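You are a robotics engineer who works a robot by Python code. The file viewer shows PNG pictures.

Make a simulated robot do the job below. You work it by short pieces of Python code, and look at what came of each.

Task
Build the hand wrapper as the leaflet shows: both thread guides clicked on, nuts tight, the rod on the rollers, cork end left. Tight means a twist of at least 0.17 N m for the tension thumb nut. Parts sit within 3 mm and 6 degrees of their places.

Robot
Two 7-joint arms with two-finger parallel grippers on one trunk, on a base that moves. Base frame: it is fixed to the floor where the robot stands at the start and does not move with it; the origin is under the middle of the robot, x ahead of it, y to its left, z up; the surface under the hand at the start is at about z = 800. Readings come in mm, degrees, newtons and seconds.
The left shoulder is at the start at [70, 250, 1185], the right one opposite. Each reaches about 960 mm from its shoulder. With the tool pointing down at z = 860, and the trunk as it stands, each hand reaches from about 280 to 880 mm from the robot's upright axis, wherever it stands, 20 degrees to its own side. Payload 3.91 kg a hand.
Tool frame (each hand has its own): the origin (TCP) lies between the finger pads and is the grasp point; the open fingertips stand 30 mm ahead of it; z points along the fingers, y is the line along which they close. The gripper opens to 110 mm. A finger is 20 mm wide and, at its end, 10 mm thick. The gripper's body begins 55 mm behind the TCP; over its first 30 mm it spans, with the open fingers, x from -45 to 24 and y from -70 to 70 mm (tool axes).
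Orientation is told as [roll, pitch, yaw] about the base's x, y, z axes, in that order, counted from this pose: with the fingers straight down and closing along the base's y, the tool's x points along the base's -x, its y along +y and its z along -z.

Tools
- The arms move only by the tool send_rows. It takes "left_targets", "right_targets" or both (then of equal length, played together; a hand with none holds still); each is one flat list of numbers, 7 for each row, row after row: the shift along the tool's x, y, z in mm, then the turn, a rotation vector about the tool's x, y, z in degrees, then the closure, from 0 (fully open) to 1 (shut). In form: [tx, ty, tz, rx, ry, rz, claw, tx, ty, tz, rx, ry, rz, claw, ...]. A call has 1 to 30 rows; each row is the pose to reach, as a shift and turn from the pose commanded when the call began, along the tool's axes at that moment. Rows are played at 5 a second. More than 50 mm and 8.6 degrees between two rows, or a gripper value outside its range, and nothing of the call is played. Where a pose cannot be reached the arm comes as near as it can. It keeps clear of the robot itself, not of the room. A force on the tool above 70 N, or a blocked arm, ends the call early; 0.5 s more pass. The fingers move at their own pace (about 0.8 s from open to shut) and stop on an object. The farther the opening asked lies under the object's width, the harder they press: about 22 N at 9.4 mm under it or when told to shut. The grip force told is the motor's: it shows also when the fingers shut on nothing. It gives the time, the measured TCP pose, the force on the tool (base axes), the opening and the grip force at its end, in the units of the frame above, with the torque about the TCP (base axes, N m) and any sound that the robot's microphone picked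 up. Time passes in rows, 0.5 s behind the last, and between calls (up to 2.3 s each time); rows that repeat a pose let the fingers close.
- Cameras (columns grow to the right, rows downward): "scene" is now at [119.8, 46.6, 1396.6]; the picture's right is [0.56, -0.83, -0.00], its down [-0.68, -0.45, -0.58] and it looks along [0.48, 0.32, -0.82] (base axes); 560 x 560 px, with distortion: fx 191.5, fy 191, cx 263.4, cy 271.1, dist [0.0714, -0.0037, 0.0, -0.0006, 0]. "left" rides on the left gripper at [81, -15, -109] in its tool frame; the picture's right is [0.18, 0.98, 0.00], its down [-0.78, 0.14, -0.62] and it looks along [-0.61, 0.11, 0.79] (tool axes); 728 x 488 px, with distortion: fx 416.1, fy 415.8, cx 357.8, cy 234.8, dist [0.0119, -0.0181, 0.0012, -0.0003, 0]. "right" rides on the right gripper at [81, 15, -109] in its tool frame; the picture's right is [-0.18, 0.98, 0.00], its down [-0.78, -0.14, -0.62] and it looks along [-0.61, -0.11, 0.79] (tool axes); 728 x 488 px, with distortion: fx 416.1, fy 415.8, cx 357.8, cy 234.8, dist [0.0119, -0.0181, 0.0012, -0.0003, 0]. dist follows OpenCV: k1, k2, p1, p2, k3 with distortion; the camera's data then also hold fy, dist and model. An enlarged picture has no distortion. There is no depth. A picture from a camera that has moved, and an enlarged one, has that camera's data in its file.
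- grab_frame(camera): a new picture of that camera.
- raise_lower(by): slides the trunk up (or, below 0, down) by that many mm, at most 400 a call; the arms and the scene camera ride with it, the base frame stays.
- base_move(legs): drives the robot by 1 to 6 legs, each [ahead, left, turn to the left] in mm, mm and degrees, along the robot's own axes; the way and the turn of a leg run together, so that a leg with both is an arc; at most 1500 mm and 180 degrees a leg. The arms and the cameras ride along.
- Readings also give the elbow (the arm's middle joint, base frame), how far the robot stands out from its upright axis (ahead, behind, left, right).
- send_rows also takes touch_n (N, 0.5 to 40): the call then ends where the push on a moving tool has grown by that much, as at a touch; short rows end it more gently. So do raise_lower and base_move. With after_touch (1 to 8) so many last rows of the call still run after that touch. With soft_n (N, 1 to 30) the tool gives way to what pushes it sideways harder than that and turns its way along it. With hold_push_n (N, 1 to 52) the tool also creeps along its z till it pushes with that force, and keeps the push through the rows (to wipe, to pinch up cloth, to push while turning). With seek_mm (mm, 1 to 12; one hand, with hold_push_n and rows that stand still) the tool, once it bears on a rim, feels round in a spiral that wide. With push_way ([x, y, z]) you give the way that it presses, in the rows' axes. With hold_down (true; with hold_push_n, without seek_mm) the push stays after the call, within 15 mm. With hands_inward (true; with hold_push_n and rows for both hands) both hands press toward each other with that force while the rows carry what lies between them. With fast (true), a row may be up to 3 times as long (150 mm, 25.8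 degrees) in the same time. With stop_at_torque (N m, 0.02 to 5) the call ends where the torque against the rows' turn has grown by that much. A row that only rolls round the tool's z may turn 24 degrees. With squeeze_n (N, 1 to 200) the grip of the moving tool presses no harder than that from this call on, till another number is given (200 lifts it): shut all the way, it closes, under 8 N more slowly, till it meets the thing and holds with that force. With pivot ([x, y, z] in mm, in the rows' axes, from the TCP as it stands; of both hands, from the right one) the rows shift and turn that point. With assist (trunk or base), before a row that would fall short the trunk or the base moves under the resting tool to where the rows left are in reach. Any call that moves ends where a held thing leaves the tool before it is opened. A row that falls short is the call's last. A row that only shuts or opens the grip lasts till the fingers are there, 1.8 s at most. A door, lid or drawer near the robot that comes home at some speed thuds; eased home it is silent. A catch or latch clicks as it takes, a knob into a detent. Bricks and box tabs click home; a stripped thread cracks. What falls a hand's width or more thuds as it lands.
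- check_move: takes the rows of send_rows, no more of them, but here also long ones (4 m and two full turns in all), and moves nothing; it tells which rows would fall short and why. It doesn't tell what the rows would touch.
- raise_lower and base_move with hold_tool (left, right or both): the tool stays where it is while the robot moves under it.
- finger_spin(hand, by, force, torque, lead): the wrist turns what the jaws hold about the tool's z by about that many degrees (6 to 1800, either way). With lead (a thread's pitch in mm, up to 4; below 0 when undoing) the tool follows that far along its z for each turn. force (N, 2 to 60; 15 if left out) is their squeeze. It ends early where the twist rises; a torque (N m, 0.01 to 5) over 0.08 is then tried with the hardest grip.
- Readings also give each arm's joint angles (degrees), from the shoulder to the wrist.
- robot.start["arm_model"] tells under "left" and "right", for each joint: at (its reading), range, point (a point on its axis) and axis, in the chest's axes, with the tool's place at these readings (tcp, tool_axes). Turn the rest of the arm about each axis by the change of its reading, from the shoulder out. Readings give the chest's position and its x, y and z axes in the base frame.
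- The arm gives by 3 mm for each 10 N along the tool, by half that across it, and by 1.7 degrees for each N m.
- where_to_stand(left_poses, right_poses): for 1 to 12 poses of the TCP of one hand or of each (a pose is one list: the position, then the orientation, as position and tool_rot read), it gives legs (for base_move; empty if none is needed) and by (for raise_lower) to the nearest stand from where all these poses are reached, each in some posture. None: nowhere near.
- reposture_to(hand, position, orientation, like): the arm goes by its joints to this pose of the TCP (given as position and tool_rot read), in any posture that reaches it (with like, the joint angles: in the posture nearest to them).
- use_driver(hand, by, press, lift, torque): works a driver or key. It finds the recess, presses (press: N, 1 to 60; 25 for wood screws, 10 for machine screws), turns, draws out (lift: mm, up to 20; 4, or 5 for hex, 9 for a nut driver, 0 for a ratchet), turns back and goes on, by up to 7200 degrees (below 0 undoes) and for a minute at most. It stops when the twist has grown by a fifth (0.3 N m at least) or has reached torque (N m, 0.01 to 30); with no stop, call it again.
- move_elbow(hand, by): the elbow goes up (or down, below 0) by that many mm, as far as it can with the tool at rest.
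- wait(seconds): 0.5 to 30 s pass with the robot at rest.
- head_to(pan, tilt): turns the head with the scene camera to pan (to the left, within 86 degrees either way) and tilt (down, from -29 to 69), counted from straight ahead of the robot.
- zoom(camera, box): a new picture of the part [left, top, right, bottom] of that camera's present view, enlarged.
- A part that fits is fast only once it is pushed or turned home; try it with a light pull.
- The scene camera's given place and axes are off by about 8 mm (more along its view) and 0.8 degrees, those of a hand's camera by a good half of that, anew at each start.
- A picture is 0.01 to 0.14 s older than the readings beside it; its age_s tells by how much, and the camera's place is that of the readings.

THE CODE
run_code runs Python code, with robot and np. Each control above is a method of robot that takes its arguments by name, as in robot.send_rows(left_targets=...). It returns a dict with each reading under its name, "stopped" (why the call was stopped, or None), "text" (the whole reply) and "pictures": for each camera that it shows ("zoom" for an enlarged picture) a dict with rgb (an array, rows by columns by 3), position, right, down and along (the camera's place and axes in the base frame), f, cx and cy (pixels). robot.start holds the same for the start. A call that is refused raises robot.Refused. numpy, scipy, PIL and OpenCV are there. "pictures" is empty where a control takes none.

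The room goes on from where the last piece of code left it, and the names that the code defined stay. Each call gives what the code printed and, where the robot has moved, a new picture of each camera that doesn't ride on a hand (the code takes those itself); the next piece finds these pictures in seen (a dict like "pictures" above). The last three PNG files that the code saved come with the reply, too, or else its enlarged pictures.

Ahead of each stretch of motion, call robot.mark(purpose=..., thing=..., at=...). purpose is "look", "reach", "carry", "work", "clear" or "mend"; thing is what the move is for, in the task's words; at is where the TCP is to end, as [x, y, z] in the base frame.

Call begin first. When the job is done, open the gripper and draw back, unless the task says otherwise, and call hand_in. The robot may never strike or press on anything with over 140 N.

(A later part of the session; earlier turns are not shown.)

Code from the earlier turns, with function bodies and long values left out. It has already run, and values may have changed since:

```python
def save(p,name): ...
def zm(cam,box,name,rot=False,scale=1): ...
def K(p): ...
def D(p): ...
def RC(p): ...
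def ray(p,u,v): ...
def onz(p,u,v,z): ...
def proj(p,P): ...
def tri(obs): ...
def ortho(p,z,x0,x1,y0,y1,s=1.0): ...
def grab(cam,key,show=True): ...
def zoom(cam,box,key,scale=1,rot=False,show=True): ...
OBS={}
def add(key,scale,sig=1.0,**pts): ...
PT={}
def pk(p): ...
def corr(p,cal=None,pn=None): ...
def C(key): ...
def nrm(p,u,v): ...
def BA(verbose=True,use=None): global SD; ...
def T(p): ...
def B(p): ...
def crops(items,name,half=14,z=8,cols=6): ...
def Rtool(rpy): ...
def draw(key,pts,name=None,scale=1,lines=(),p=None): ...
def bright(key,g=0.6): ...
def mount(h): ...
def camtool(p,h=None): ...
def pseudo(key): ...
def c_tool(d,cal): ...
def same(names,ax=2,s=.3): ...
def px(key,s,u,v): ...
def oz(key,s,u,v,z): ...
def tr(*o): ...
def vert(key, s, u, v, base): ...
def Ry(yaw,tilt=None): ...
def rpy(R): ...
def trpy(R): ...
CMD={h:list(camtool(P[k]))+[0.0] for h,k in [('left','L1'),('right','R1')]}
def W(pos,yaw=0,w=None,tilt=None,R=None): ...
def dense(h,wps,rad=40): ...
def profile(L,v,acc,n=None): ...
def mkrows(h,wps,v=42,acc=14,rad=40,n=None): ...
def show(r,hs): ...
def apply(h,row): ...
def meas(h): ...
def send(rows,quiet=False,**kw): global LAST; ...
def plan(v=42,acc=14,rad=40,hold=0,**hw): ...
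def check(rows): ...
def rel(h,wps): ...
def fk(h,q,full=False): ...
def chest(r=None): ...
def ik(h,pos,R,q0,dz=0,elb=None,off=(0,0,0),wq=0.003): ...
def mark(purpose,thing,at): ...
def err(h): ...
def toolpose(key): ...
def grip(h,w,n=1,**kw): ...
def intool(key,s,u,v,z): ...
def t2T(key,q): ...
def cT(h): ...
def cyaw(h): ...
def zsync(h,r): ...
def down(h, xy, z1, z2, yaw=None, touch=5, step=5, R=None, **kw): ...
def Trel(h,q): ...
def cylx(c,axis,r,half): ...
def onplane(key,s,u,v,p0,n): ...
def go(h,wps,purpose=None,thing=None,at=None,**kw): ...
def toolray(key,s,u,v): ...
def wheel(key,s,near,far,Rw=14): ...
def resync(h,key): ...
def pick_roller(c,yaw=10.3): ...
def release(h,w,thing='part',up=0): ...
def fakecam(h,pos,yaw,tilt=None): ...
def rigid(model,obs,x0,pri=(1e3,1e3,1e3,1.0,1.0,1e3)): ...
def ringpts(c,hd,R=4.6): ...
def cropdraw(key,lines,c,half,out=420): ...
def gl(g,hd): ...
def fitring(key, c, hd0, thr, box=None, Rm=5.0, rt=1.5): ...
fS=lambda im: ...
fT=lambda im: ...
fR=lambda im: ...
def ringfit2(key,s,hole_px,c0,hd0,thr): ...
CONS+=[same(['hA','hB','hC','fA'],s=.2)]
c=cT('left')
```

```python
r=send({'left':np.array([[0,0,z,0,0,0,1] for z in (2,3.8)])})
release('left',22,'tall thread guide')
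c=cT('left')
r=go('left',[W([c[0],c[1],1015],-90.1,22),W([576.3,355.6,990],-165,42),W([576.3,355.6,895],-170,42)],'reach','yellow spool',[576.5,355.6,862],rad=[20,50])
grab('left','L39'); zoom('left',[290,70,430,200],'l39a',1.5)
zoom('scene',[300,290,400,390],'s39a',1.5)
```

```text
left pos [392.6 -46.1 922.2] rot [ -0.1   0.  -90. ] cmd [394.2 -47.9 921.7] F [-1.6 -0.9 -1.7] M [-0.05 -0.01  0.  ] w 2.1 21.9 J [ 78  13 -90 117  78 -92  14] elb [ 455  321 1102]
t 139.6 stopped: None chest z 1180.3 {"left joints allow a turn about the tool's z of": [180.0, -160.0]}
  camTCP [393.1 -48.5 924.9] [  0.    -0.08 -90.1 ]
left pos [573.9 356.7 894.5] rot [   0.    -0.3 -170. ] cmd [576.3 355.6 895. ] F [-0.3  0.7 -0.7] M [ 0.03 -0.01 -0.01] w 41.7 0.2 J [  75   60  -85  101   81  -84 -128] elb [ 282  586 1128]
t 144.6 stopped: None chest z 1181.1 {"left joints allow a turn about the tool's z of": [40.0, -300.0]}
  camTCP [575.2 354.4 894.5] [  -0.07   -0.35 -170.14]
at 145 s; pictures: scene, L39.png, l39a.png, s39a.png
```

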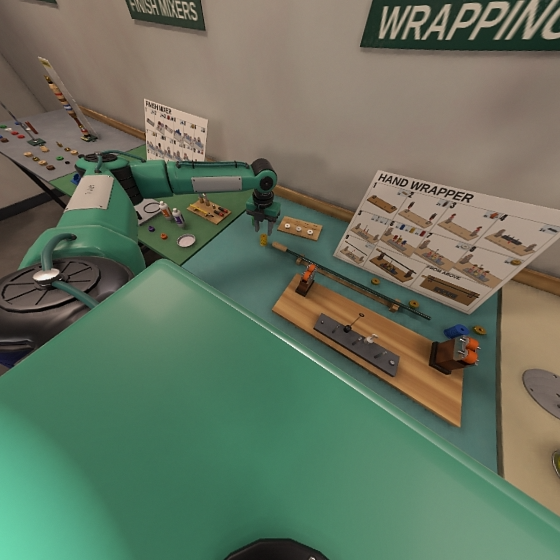

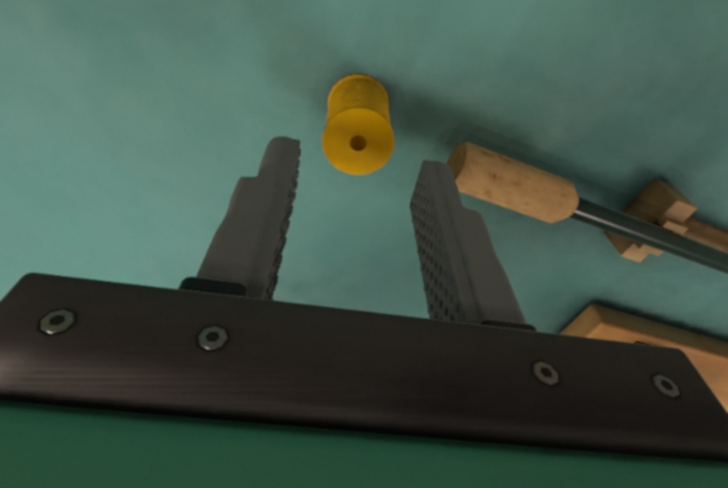

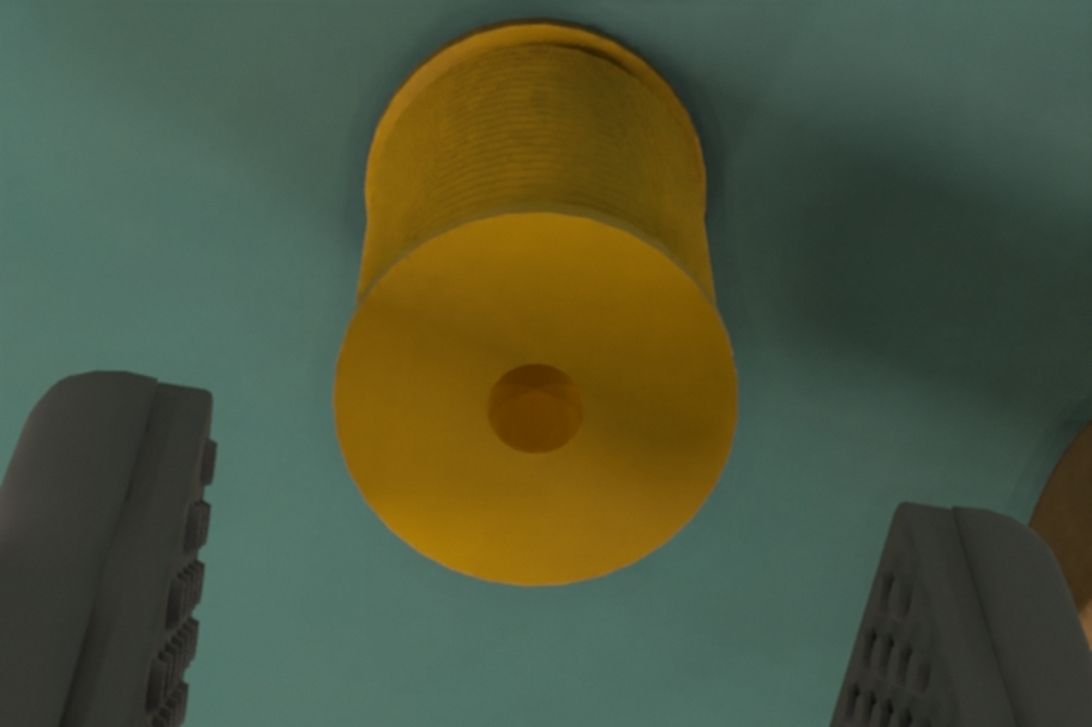

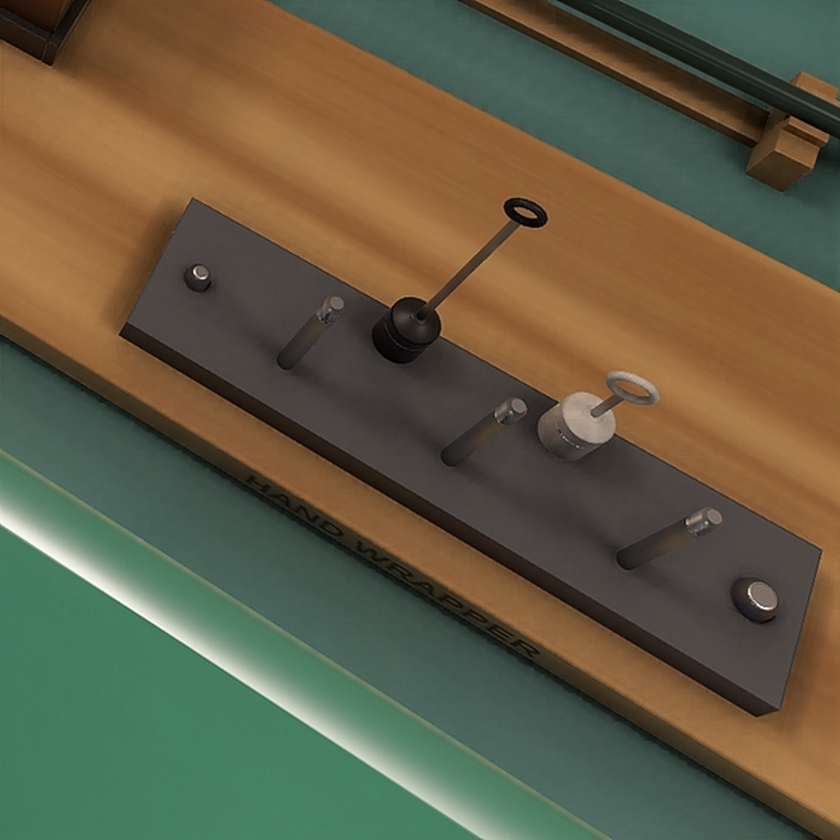

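```python
add('s39a',1.5,0.8,dL=(200,271),dR=(762,596),sLNRb=(51,65))
add('l39a',1.5,2,yel=(535,408)); add('L39',1,0.7,bFL=(603,320))
del OBS[('L39','bFL')]
names=BA(False)
for uv in [(335,303),(517,406),(712,516)]: print(oz('s39a',1.5,*uv,892.6))
print(vert('s39a',1.5,526,212,[394.3,-47.6,0]),vert('s39a',1.5,632,388,[394.0,-103.6,0]))
resync('left','L39'); t,R=toolpose('L39'); print(cT('left'),T(PT['yel']),R.T@(PT['yel']-t))
print(np.linalg.norm(oz('l39a',1.5,334,402,842.2)-oz('l39a',1.5,738,402,842.2)),np.linalg.norm(oz('l39a',1.5,488,408,842.2)-oz('l39a',1.5,583,408,842.2)))
```

```text
[366.16 -19.58 892.6 ]
[365.98 -75.68 892.6 ]
[ 365.89 -131.36  892.6 ]
(np.float64(945.4), np.float64(0.7)) (np.float64(885.9), np.float64(0.7))
resync by [-1.06 -0.82 -0.61] PN [ 0.01 -0.02 -0.   -0.29 -0.16 -0.03]
[575.24 354.78 894.39] [576.44 355.4  842.02] [ 1.59 -0.33 52.36]
28.75205957926995 6.7727831957320115
at 145 s; pictures: none, as the robot has not moved
```

```python
r=go('left',[W([576.4,355.4,875],-170,40),W([576.4,355.4,861],-170,40)],v=15,acc=8,rad=8)
r=grip('left',0)
grab('left','L40',False); zoom('left',[280,80,440,240],'l40a',1.5)
```

```text
left pos [575.9 357.6 858.8] rot [  -0.1   -0.1 -170.1] cmd [576.4 355.4 861. ] F [0.8 0.9 0. ] M [-0.04  0.01 -0.02] w 40.8 0.0 J [  72   59  -86   99   79  -81 -129] elb [ 286  584 1115]
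t 145.8 stopped: None chest z 1181.1 {"left joints allow a turn about the tool's z of": [40.0, -300.0]}
  camTCP [576.5 355.3 859.9] [  -0.1    -0.03 -170.12]
left pos [575.5 357.6 858.9] rot [  -0.1   -0.1 -170.1] cmd [576.4 355.4 861. ] F [-0.5 -0.2 -1.2] M [-0.04 -0.01 -0.01] w 27.9 21.8 J [  72   59  -86   99   79  -81 -129] elb [ 286  584 1115]
t 146.4 stopped: None chest z 1181.1 {"left joints allow a turn about the tool's z of": [40.0, -300.0]}
  camTCP [576.  355.2 860.1] [  -0.13   -0.08 -170.13]
at 146 s; pictures: scene, l40a.png
```

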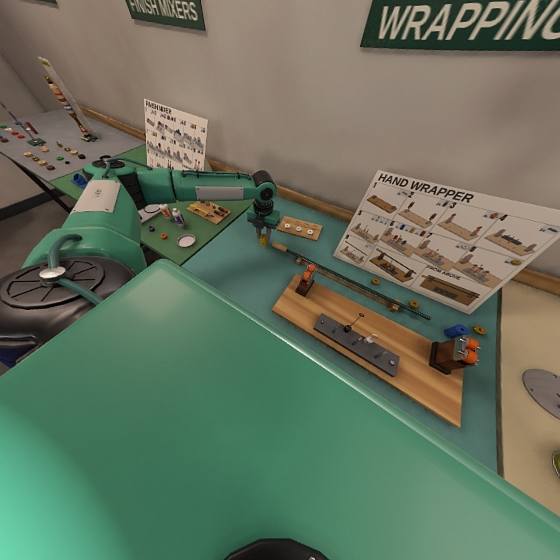

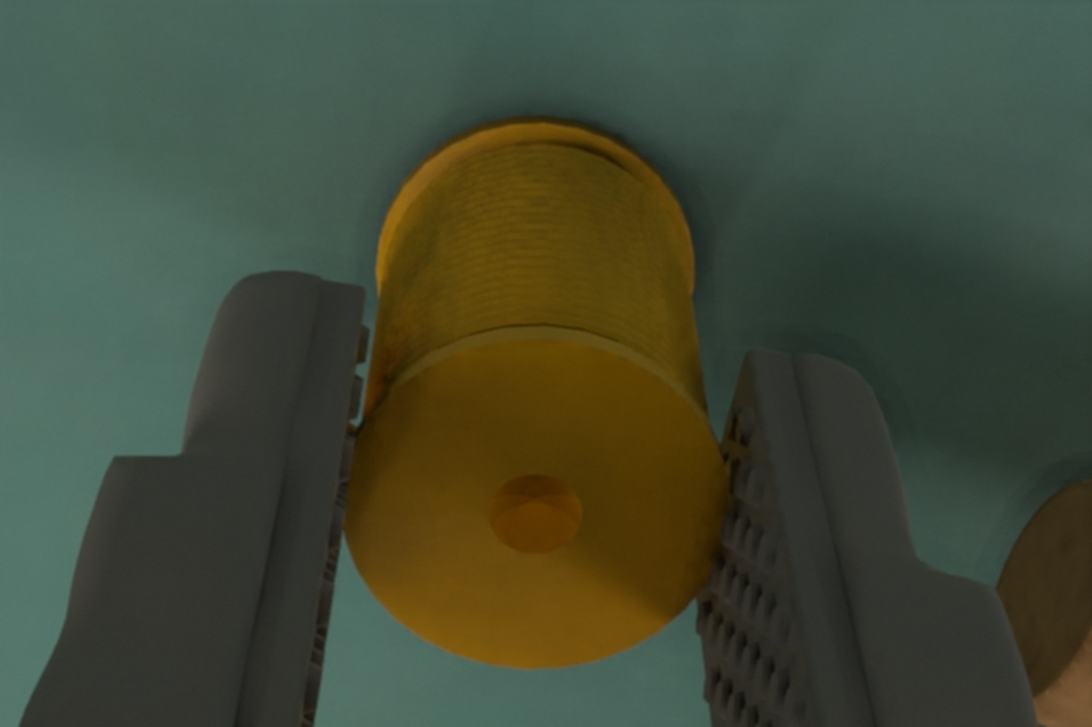

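```python
c=cT('left')
r=go('left',[W([c[0],c[1],1020],-170),W([366,-75.6,1040],-170),W([366,-75.6,960],-170)],'carry','yellow spool',[366,-75.6,895],rad=[80,22],v=40,acc=11)
grab('left','L41'); zoom('left',[280,80,440,240],'l41a',1.5)
zoom('scene',[300,290,400,390],'s41a',1.5)
```

```text
left pos [365.5 -73.2 960.9] rot [  -0.1   -0.1 -170.1] cmd [366.  -75.6 960. ] F [-0.9  0.8  0.2] M [0.02 0.04 0.  ] w 27.9 21.5 J [ 83   8 -89 117  84 -93 -60] elb [ 465  286 1133]
t 151.4 stopped: None chest z 1182.2 {"left joints allow a turn about the tool's z of": [110.0, -230.0]}
  camTCP [365.8 -73.7 960.4] [  -0.27   -0.18 -170.1 ]
at 151 s; pictures: scene, L41.png, l41a.png, s41a.png
```

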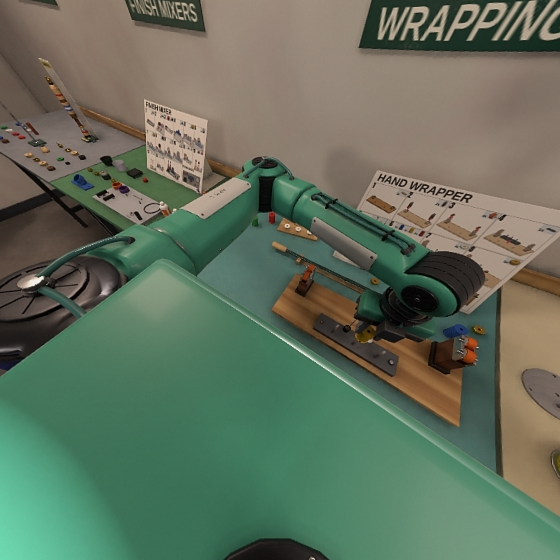

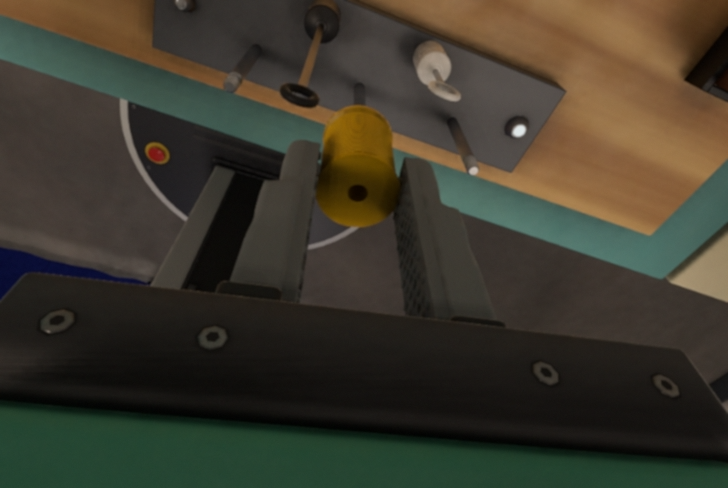

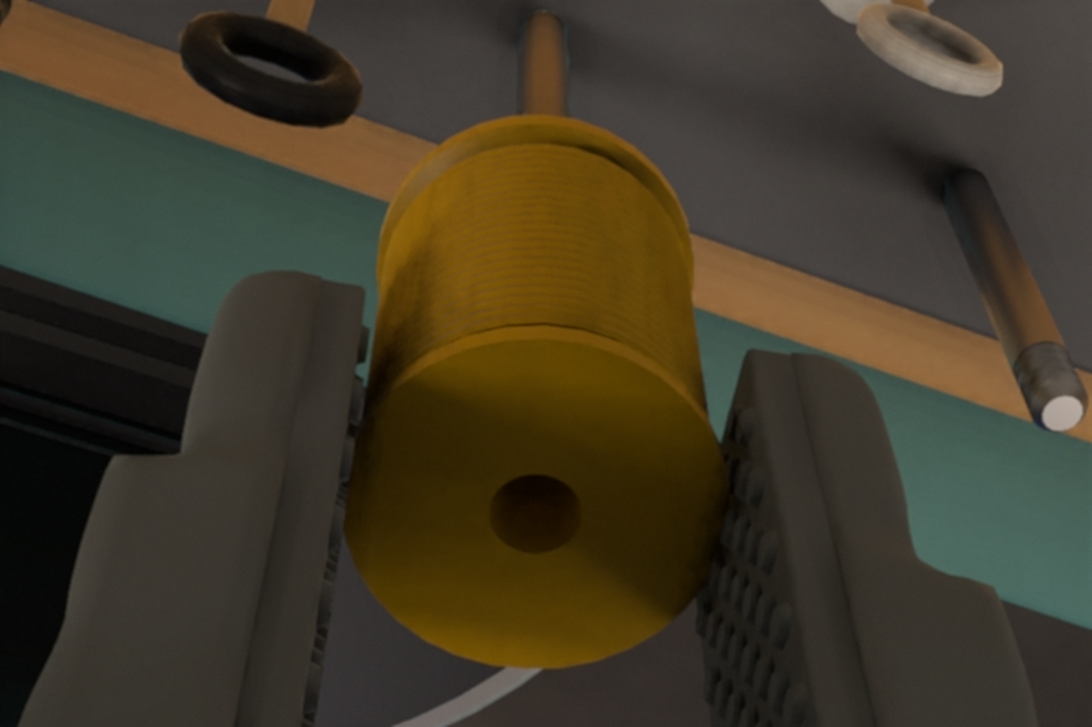

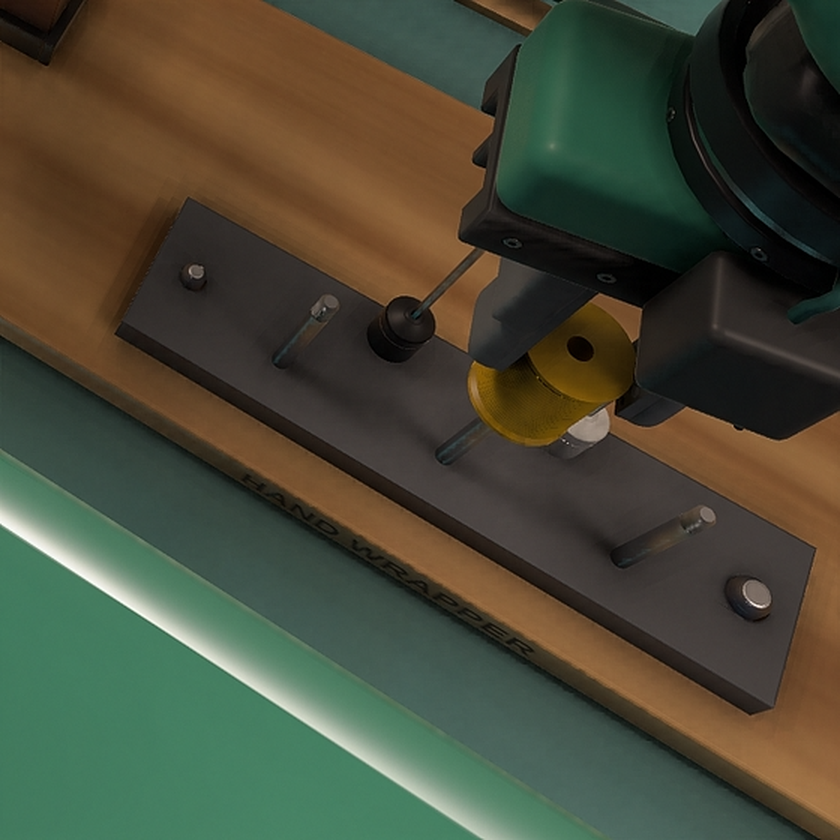

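```python
add('l41a',1.5,1.5,kA=(1062,412),ysp=(535,513))
add('L41',1,0.5,kC=(230.5,86.5),dR=(517.5,131))
add('s41a',1.5,0.8,kC=(329,301),kA=(706,514),dL=(196,272),dR=(756,594),ysp=(580,348),sLNRb=(47,65))
add('s39a',1.5,0.8,kC=(335,303),kB=(517,406),kA=(712,516))
CONS+=[same(['kA','kC','fA'],s=.3)]
names=BA()
kA,kC=T(PT['kA']),T(PT['kC']); print(kA,kC,(kA+kC)/2,T(PT['ysp']))
resync('left','L41'); t,R=toolpose('L41'); print(cT('left'),trpy(R),R.T@(PT['ysp']-t))
print(intool('l41a',1.5,535,513,17.8),intool('l41a',1.5,537,114,57.8),t2T('L41',intool('l41a',1.5,535,513,17.8)+[0,0,40]))
```

```text
scene [-0.17 -0.43  0.36 -0.92  8.29 -0.29] -0.0001 +- [0.06 0.07 0.05 0.72 0.86 1.04]
left [-0.21 -0.01  0.29 -0.1   0.43  9.96] 0.0004 +- [0.06 0.04 0.04 0.22 0.59 0.79]
right [ 0.02 -0.31 -0.34  5.47  1.04  1.17] 0.0001 +- [0.11 0.09 0.07 0.59 0.74 0.91]
rms 0.55 pose noise rms [0.04 0.05 0.04 0.38 0.43 0.23]
  out L36 n2 [2.47 0.96]
[ 365.89 -131.36  892.61] [366.21 -19.53 892.56] [366.05 -75.44 892.58] [365.94 -74.59 942.32]
resync by [0.56 1.05 1.03] PN [ 0.01  0.09  0.02  0.86  0.07 -0.78]
[366.56 -74.55 961.03] [  -0.19   -0.16 -170.06] [-0.57  0.   18.71]
[ 0.02 -0.18 17.8 ] [14.8  -2.52 57.8 ] [366.36 -74.21 903.23]
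at 151 s; pictures: none, as the robot has not moved
```

```python
c=cT('left')
r=down('left',c[:2]+[-0.15,-1.0],955,892,touch=5,step=5)
grab('left','L42'); zoom('scene',[300,290,400,390],'s42a',1.5)
```

```text
left pos [366.3 -75.  942.7] rot [  -0.2   -0.1 -170.1] cmd [366.4 -75.5 892. ] F [ 0.8 -0.4 -0.3] M [-0.01  0.    0.  ] w 27.9 22.0 J [ 82   8 -91 117  82 -92 -61] elb [ 466  281 1126]
t 153.0 stopped: stopped in row 5 (left hand): the force on the tool changed by as much as was asked; the commanded pose now lies on the row's line, as far along as the tool got chest z 1182.2 {"left joints allow a turn about the tool's z of": [110.0, -240.0], 'stopped in row 5 (left hand)': "the force on the tool changed by as much as was asked; the commanded pose now lies on the row's line, as far along as the tool got"}
  camTCP [366.6 -74.7 942.5] [  -0.21   -0.22 -170.04]
at 153 s; pictures: scene, L42.png, s42a.png
```

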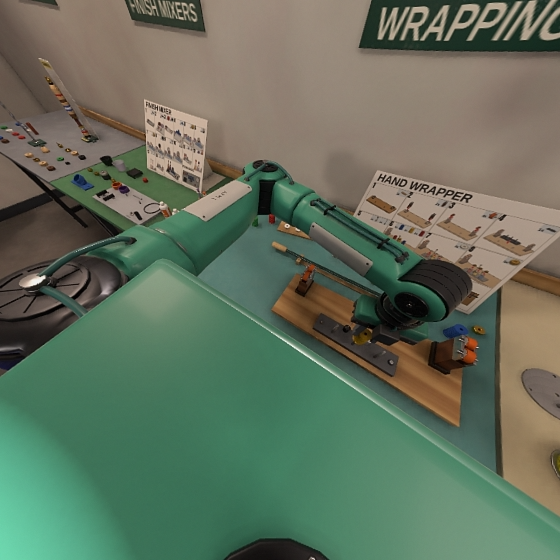

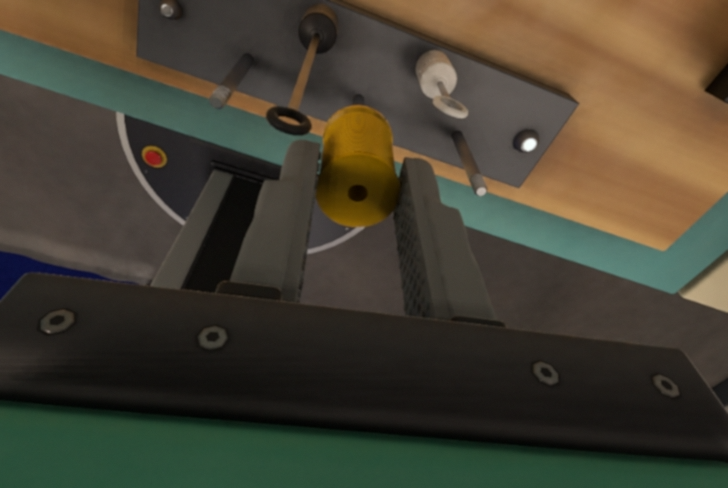

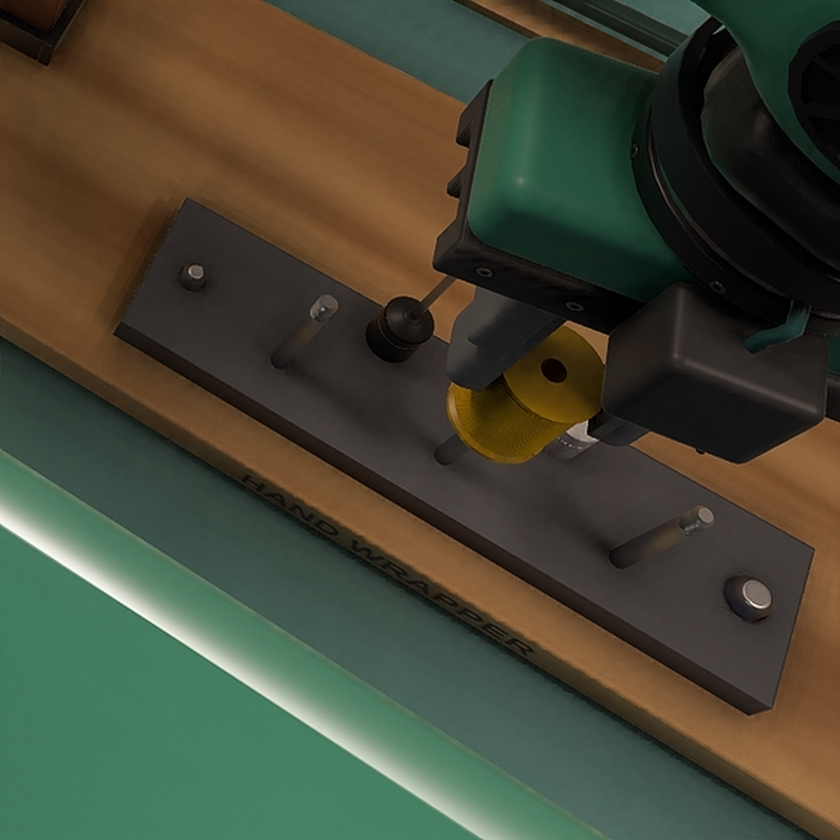

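```python
zoom('left',[280,80,440,240],'l42a',1.5); zoom('left',[440,110,560,210],'l42b',1.0); zoom('left',[170,0,290,130],'l42c',1.0)
```

```text
at 153 s; pictures: l42a.png, l42b.png, l42c.png
```

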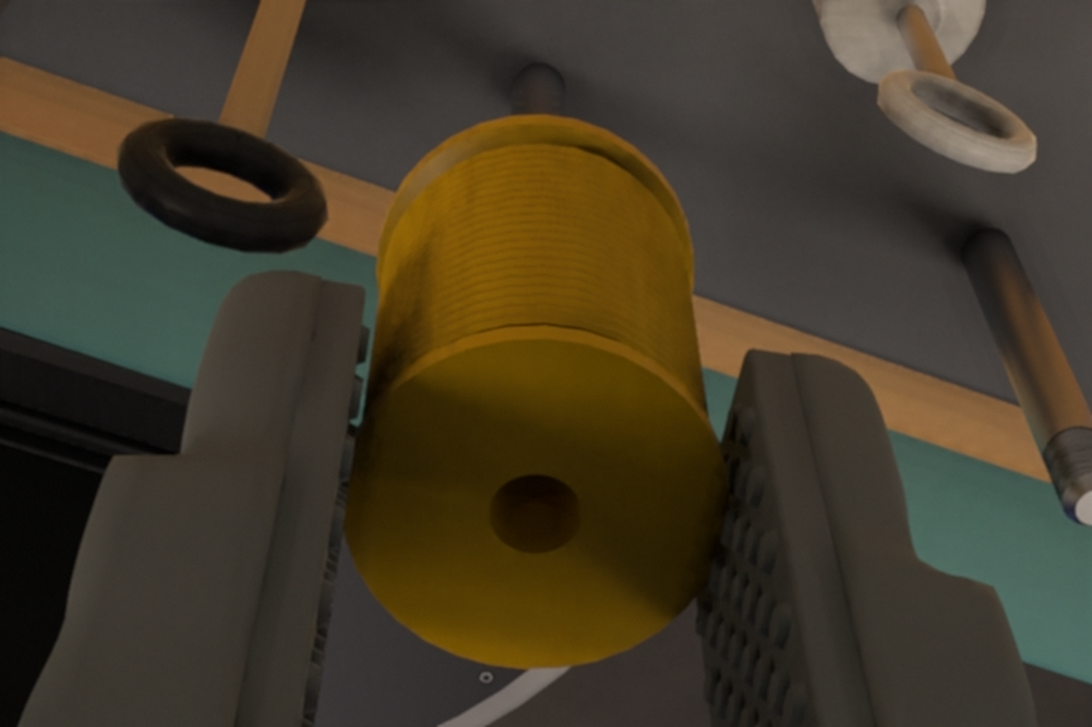

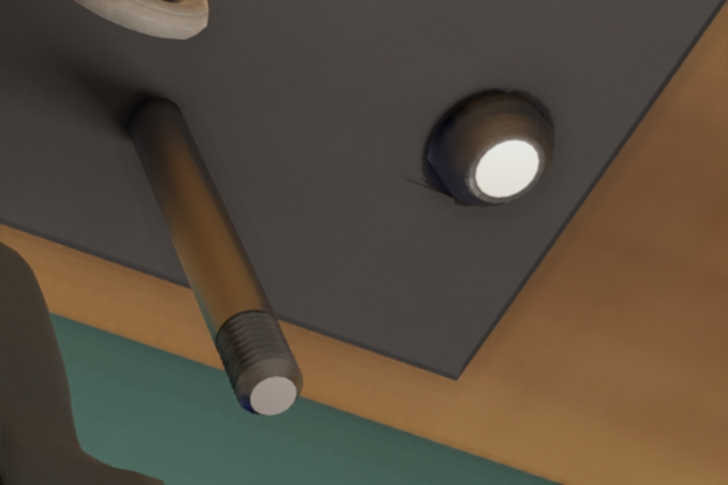

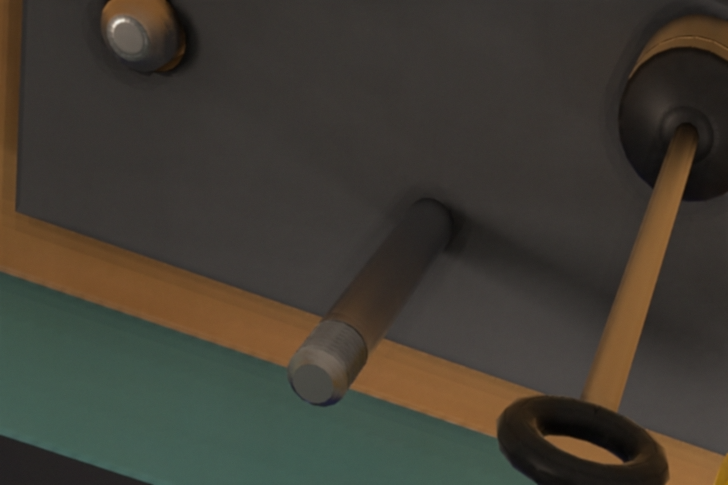

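```python
for z in [48,49,50,51,52]:
    a,c_=intool('l42b',1,273,395,z),intool('l42c',1,313,383,z); print(z,(a+c_)/2,np.linalg.norm(a-c_).round(2))
for z in [17,17.8,18.7]:
    print(z,intool('l42a',1.5,535,513,z),intool('l42a',1.5,537,114,z+40),np.linalg.norm(intool('l42a',1.5,537,338,z)-intool('l42a',1.5,533,668,z)).round(2))
print(np.linalg.norm(intool('l42b',1,216,338,57)-intool('l42b',1,277,315,57)),np.linalg.norm(intool('l42b',1,234,392,51)-intool('l42b',1,303,378,51)))
```

```text
48 [ 0.63  0.16 48.  ] 110.4
49 [ 0.13  0.25 49.  ] 111.14
50 [-0.36  0.35 50.  ] 111.88
51 [-0.85  0.44 51.  ] 112.62
52 [-1.35  0.53 52.  ] 113.36
17 [ 0.53 -0.25 17.  ] [15.1  -2.56 57.  ] 28.5
17.8 [ 0.03 -0.16 17.8 ] [14.8  -2.51 57.8 ] 28.7
18.7 [-0.53 -0.06 18.7 ] [14.47 -2.44 58.7 ] 28.91
5.602477570117522 6.0163537855236315
at 153 s; pictures: none, as the robot has not moved
```

```python
c=cT('left')
r=down('left',c[:2]+[0.1,-0.6],c[2]-0.5,892,touch=7,step=5)
grab('left','L43'); zoom('scene',[300,290,400,390],'s43a',1.5)
```

```text
left pos [364.5 -73.1 896.8] rot [  -0.2   -0.1 -170.1] cmd [366.5 -76.1 892. ] F [ 2.2  1.4 -0.8] M [ 0.04 -0.06  0.04] w 27.9 21.9 J [ 78   8 -95 116  77 -89 -61] elb [ 463  286 1101]
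t 155.9 stopped: stopped in row 11 (left hand): the force on the tool changed by as much as was asked; the commanded pose now lies on the row's line, as far along as the tool got chest z 1182.2 {"left joints allow a turn about the tool's z of": [110.0, -240.0], 'stopped in row 11 (left hand)': "the force on the tool changed by as much as was asked; the commanded pose now lies on the row's line, as far along as the tool got"}
  camTCP [364.5 -75.6 896.9] [  -0.12   -0.09 -170.  ]
at 156 s; pictures: scene, L43.png, s43a.png
```

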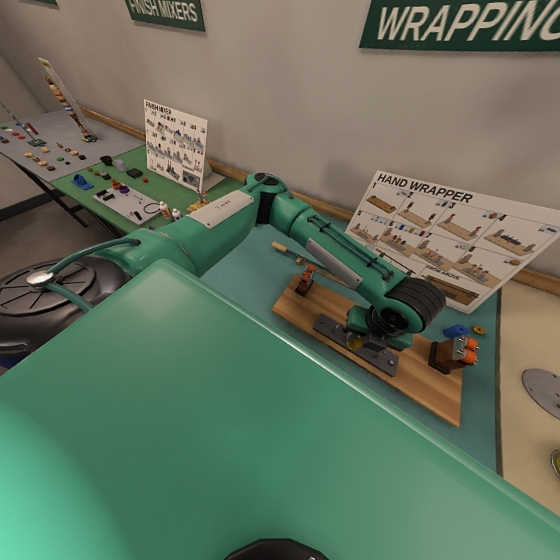

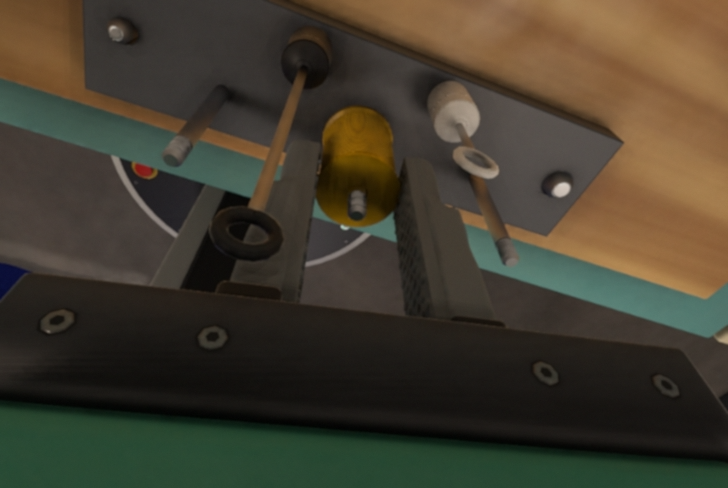

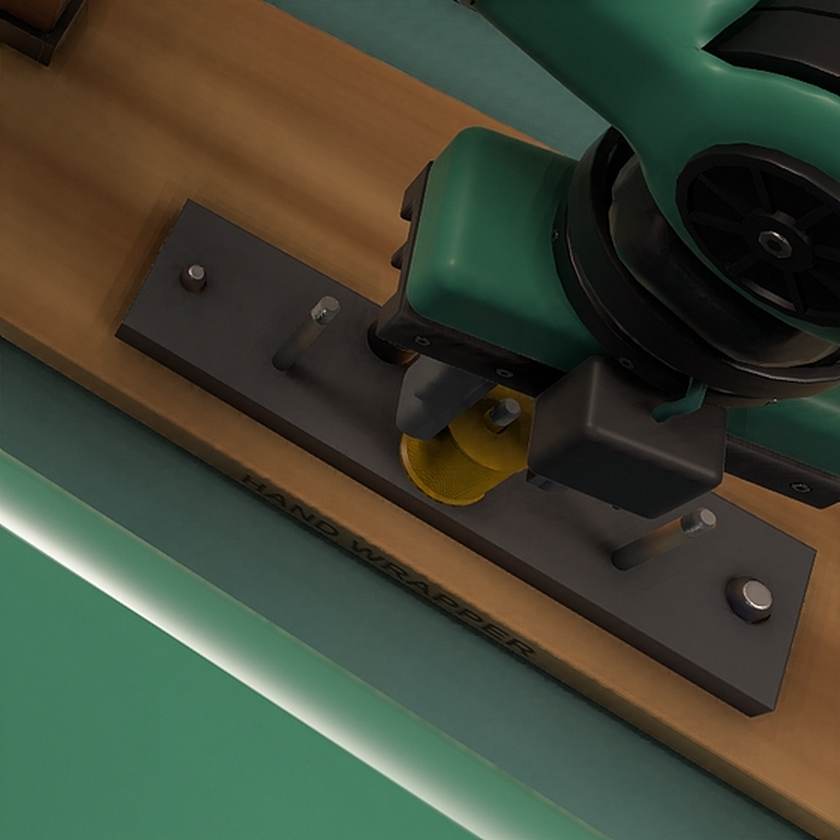

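```python
release('left',40,'yellow spool')
t,R=meas('left'); print(T(t)); CMD['left'][0]=0.5*(CMD['left'][0]+t)
c=cT('left')
r=go('left',[W([c[0],c[1],1020],-170,40),W([711.2,399.6,985],-165,40),W([711.2,399.6,890],-165,40)],'reach','red spool',[711.2,399.6,861],rad=[25,55])
grab('left','L44'); zoom('left',[290,70,430,200],'l44a',1.2)
zoom('scene',[300,290,400,390],'s44a',1.5)
```

```text
[364.52 -76.32 897.35]
left pos [710.2 402.  891.1] rot [  -0.1    0.1 -165.1] cmd [711.2 399.6 890. ] F [ 0.2 -0.6 -0.3] M [ 0.01  0.04 -0.01] w 40.0 0.0 J [  78   46  -84   68   83  -84 -143] elb [ 356  520 1119]
t 161.8 stopped: None chest z 1181.3 {"left joints allow a turn about the tool's z of": [20.0, -310.0]}
  camTCP [711.6 399.8 889.4] [  -0.13    0.19 -165.2 ]
at 162 s; pictures: scene, L44.png, l44a.png, s44a.png
```

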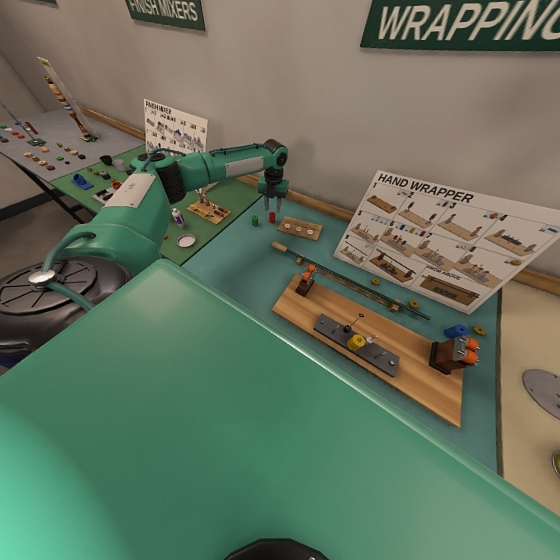

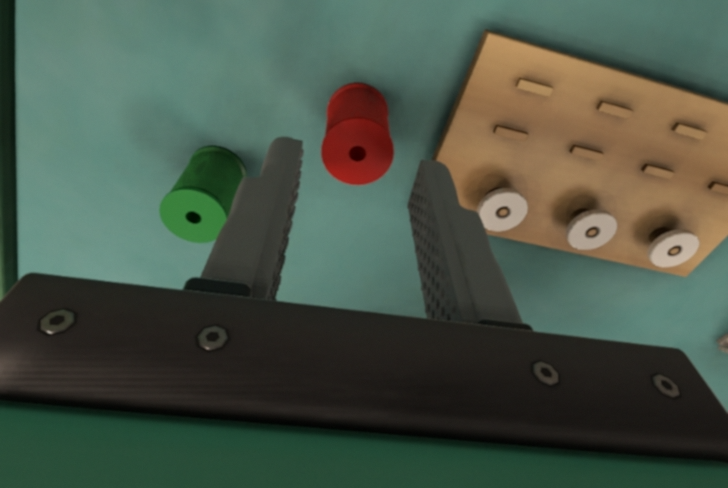

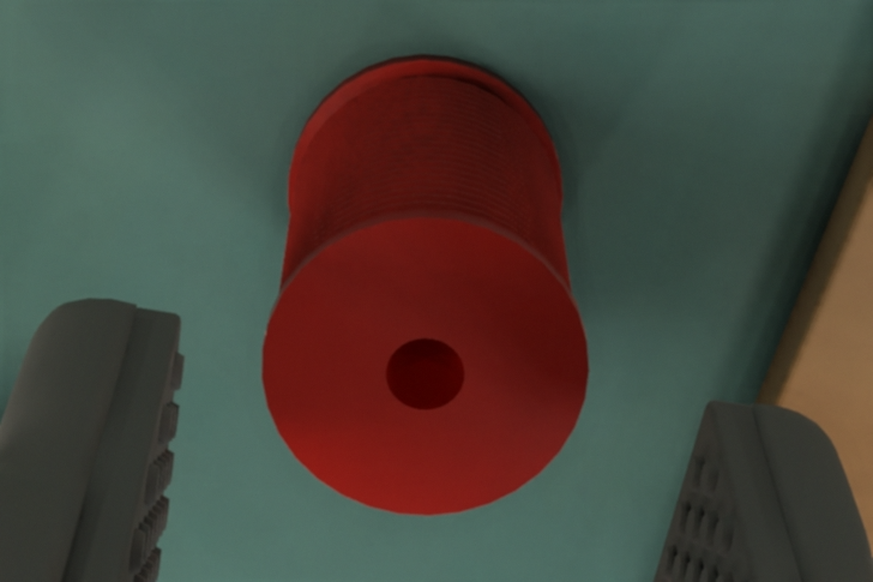

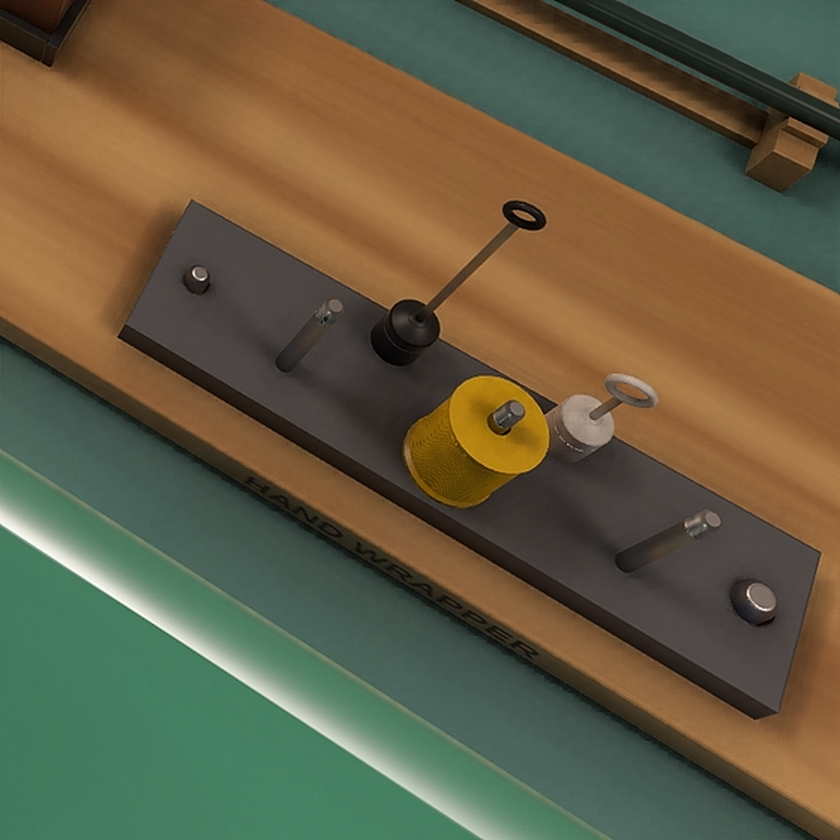

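```python
add('l44a',1.2,2,red=(425,374)); add('L44',1,0.5,grn=(193,217),w1=(503,212),w2=(592.5,232),w3=(675,251),trFL=(488,31))
add('s44a',1.5,0.8,dL=(199,273),dR=(761,597),sLNRb=(51,66))
names=BA(False)
ST=[oz('s44a',1.5,*uv,892.6) for uv in [(334,305),(515,409),(711,519)]]; print(np.array(ST))
resync('left','L44'); c=T(PT['red']); print(cT('left'),c)
r=go('left',[W([c[0],c[1],875],-165,40),W([c[0],c[1],861.5],-165,40)],v=15,acc=8,rad=8)
r=grip('left',0); assert 27<r['left_grip_width']<29.5
c=cT('left')
r=go('left',[W([c[0],c[1],1020],-167),W([365.5,-20,1040],-195),W([365.5,-20,960],-195)],'carry','red spool',[365.5,-19.6,896],rad=[80,22],v=40,acc=11)
grab('left','L45'); zoom('left',[280,80,440,240],'l45a',1.5)
zoom('scene',[300,290,400,390],'s45a',1.5)
```

```text
[[ 365.83  -19.42  892.6 ]
 [ 365.21  -75.36  892.6 ]
 [ 365.3  -131.27  892.6 ]]
resync by [ 1.38 -0.04  1.14] PN [ 0.01  0.06  0.02  0.5   0.43 -1.88]
[712.58 399.56 891.14] [711.09 399.64 842.  ]
left pos [708.8 400.9 860.5] rot [  -0.1    0.  -165.1] cmd [711.1 399.6 861.5] F [-0.3  0.1 -1. ] M [-0.02  0.01  0.02] w 40.0 0.0 J [  76   45  -85   67   83  -81 -143] elb [ 359  520 1112]
t 162.8 stopped: None chest z 1181.8 {"left joints allow a turn about the tool's z of": [20.0, -320.0]}
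  camTCP [709.4 398.2 861.5] [  -0.07    0.06 -165.11]
left pos [708.9 400.9 860.1] rot [  -0.1    0.  -165.1] cmd [711.1 399.6 861.5] F [ 1.  -0.2 -0.9] M [ 0.01  0.01 -0.01] w 27.7 21.7 J [  76   45  -85   67   83  -81 -143] elb [ 358  521 1111]
t 163.4 stopped: None chest z 1181.8 {"left joints allow a turn about the tool's z of": [20.0, -320.0]}
  camTCP [709.6 398.1 861.2] [  -0.12    0.01 -165.11]
left pos [363.1 -17.6 959.3] rot [  0.   -0.2 165. ] cmd [365.5 -20.  960. ] F [ 0.9 -0.   0.2] M [-0.    0.02  0.  ] w 27.4 22.1 J [ 84  16 -90 124  84 -92 -87] elb [ 459  343 1138]
t 168.9 stopped: None chest z 1182.7 {"left joints allow a turn about the tool's z of": [80.0, -260.0]}
  camTCP [364.6 -19.3 960.7] [ -0.07  -0.22 164.88]
at 169 s; pictures: scene, L45.png, l45a.png, s45a.png
```

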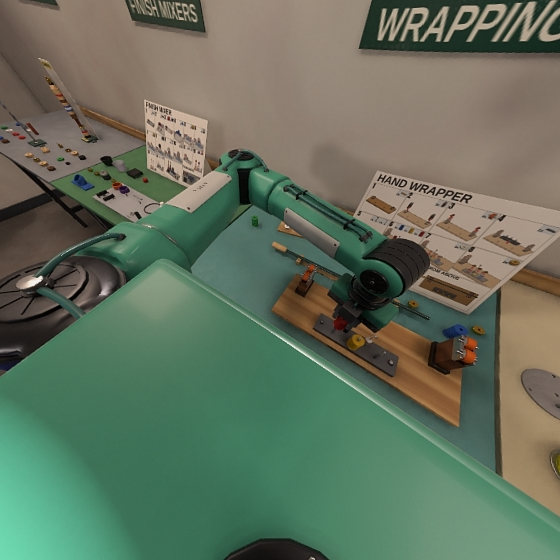

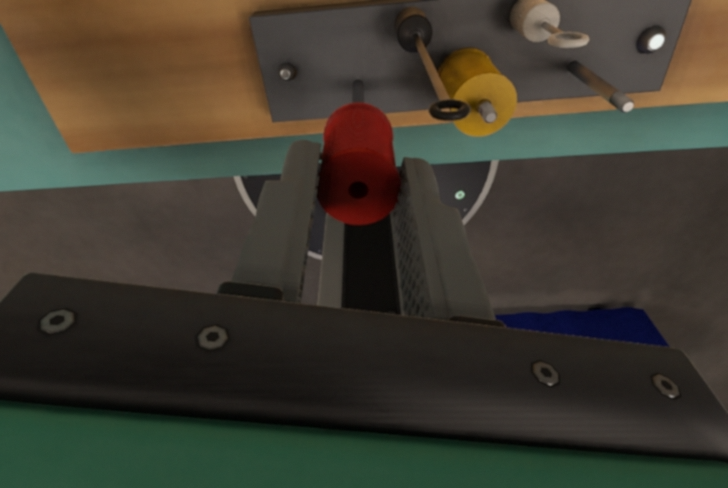

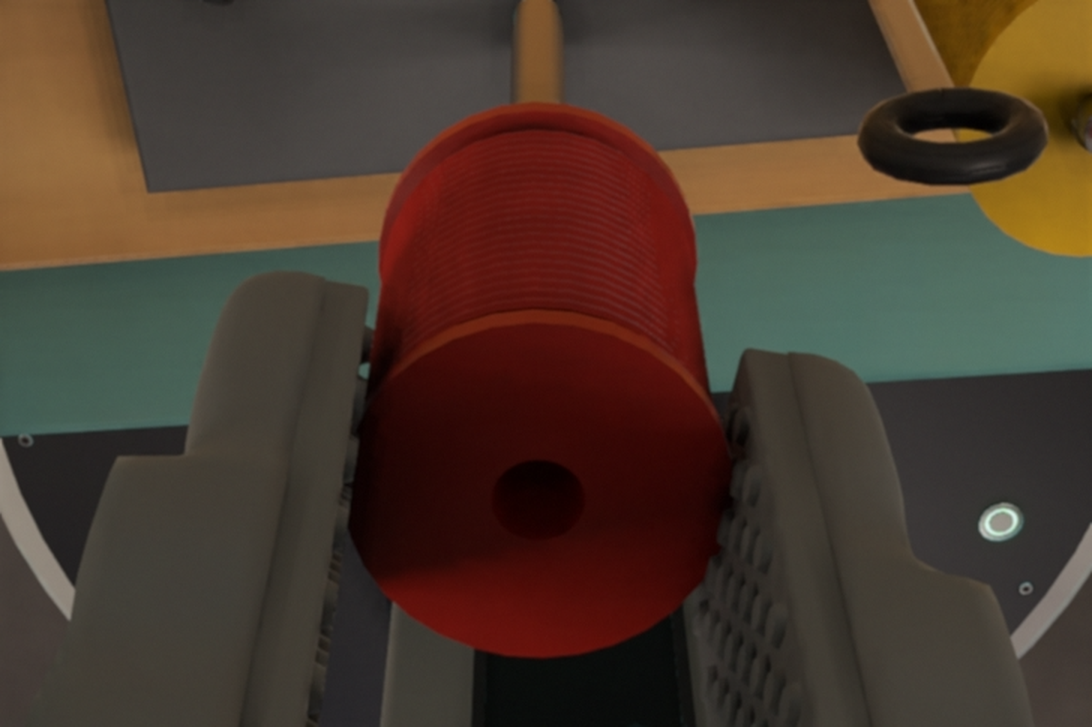

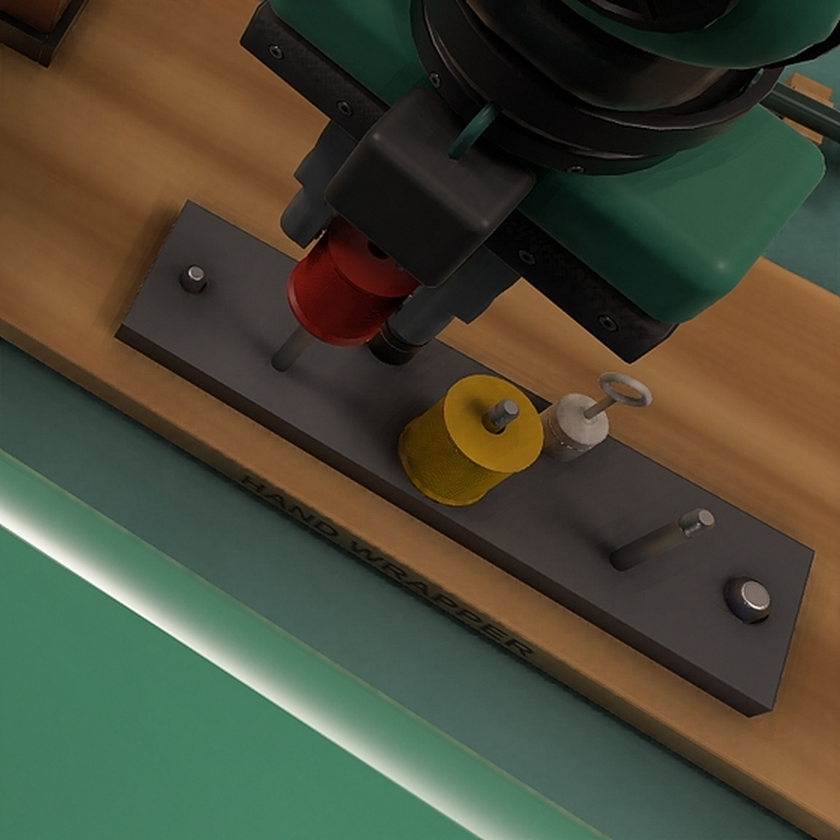

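```python
zoom('left',[460,20,680,140],'l45b',1.5); zoom('left',[270,50,400,120],'l45c',1.2)
```

```text
at 169 s; pictures: l45b.png, l45c.png
```

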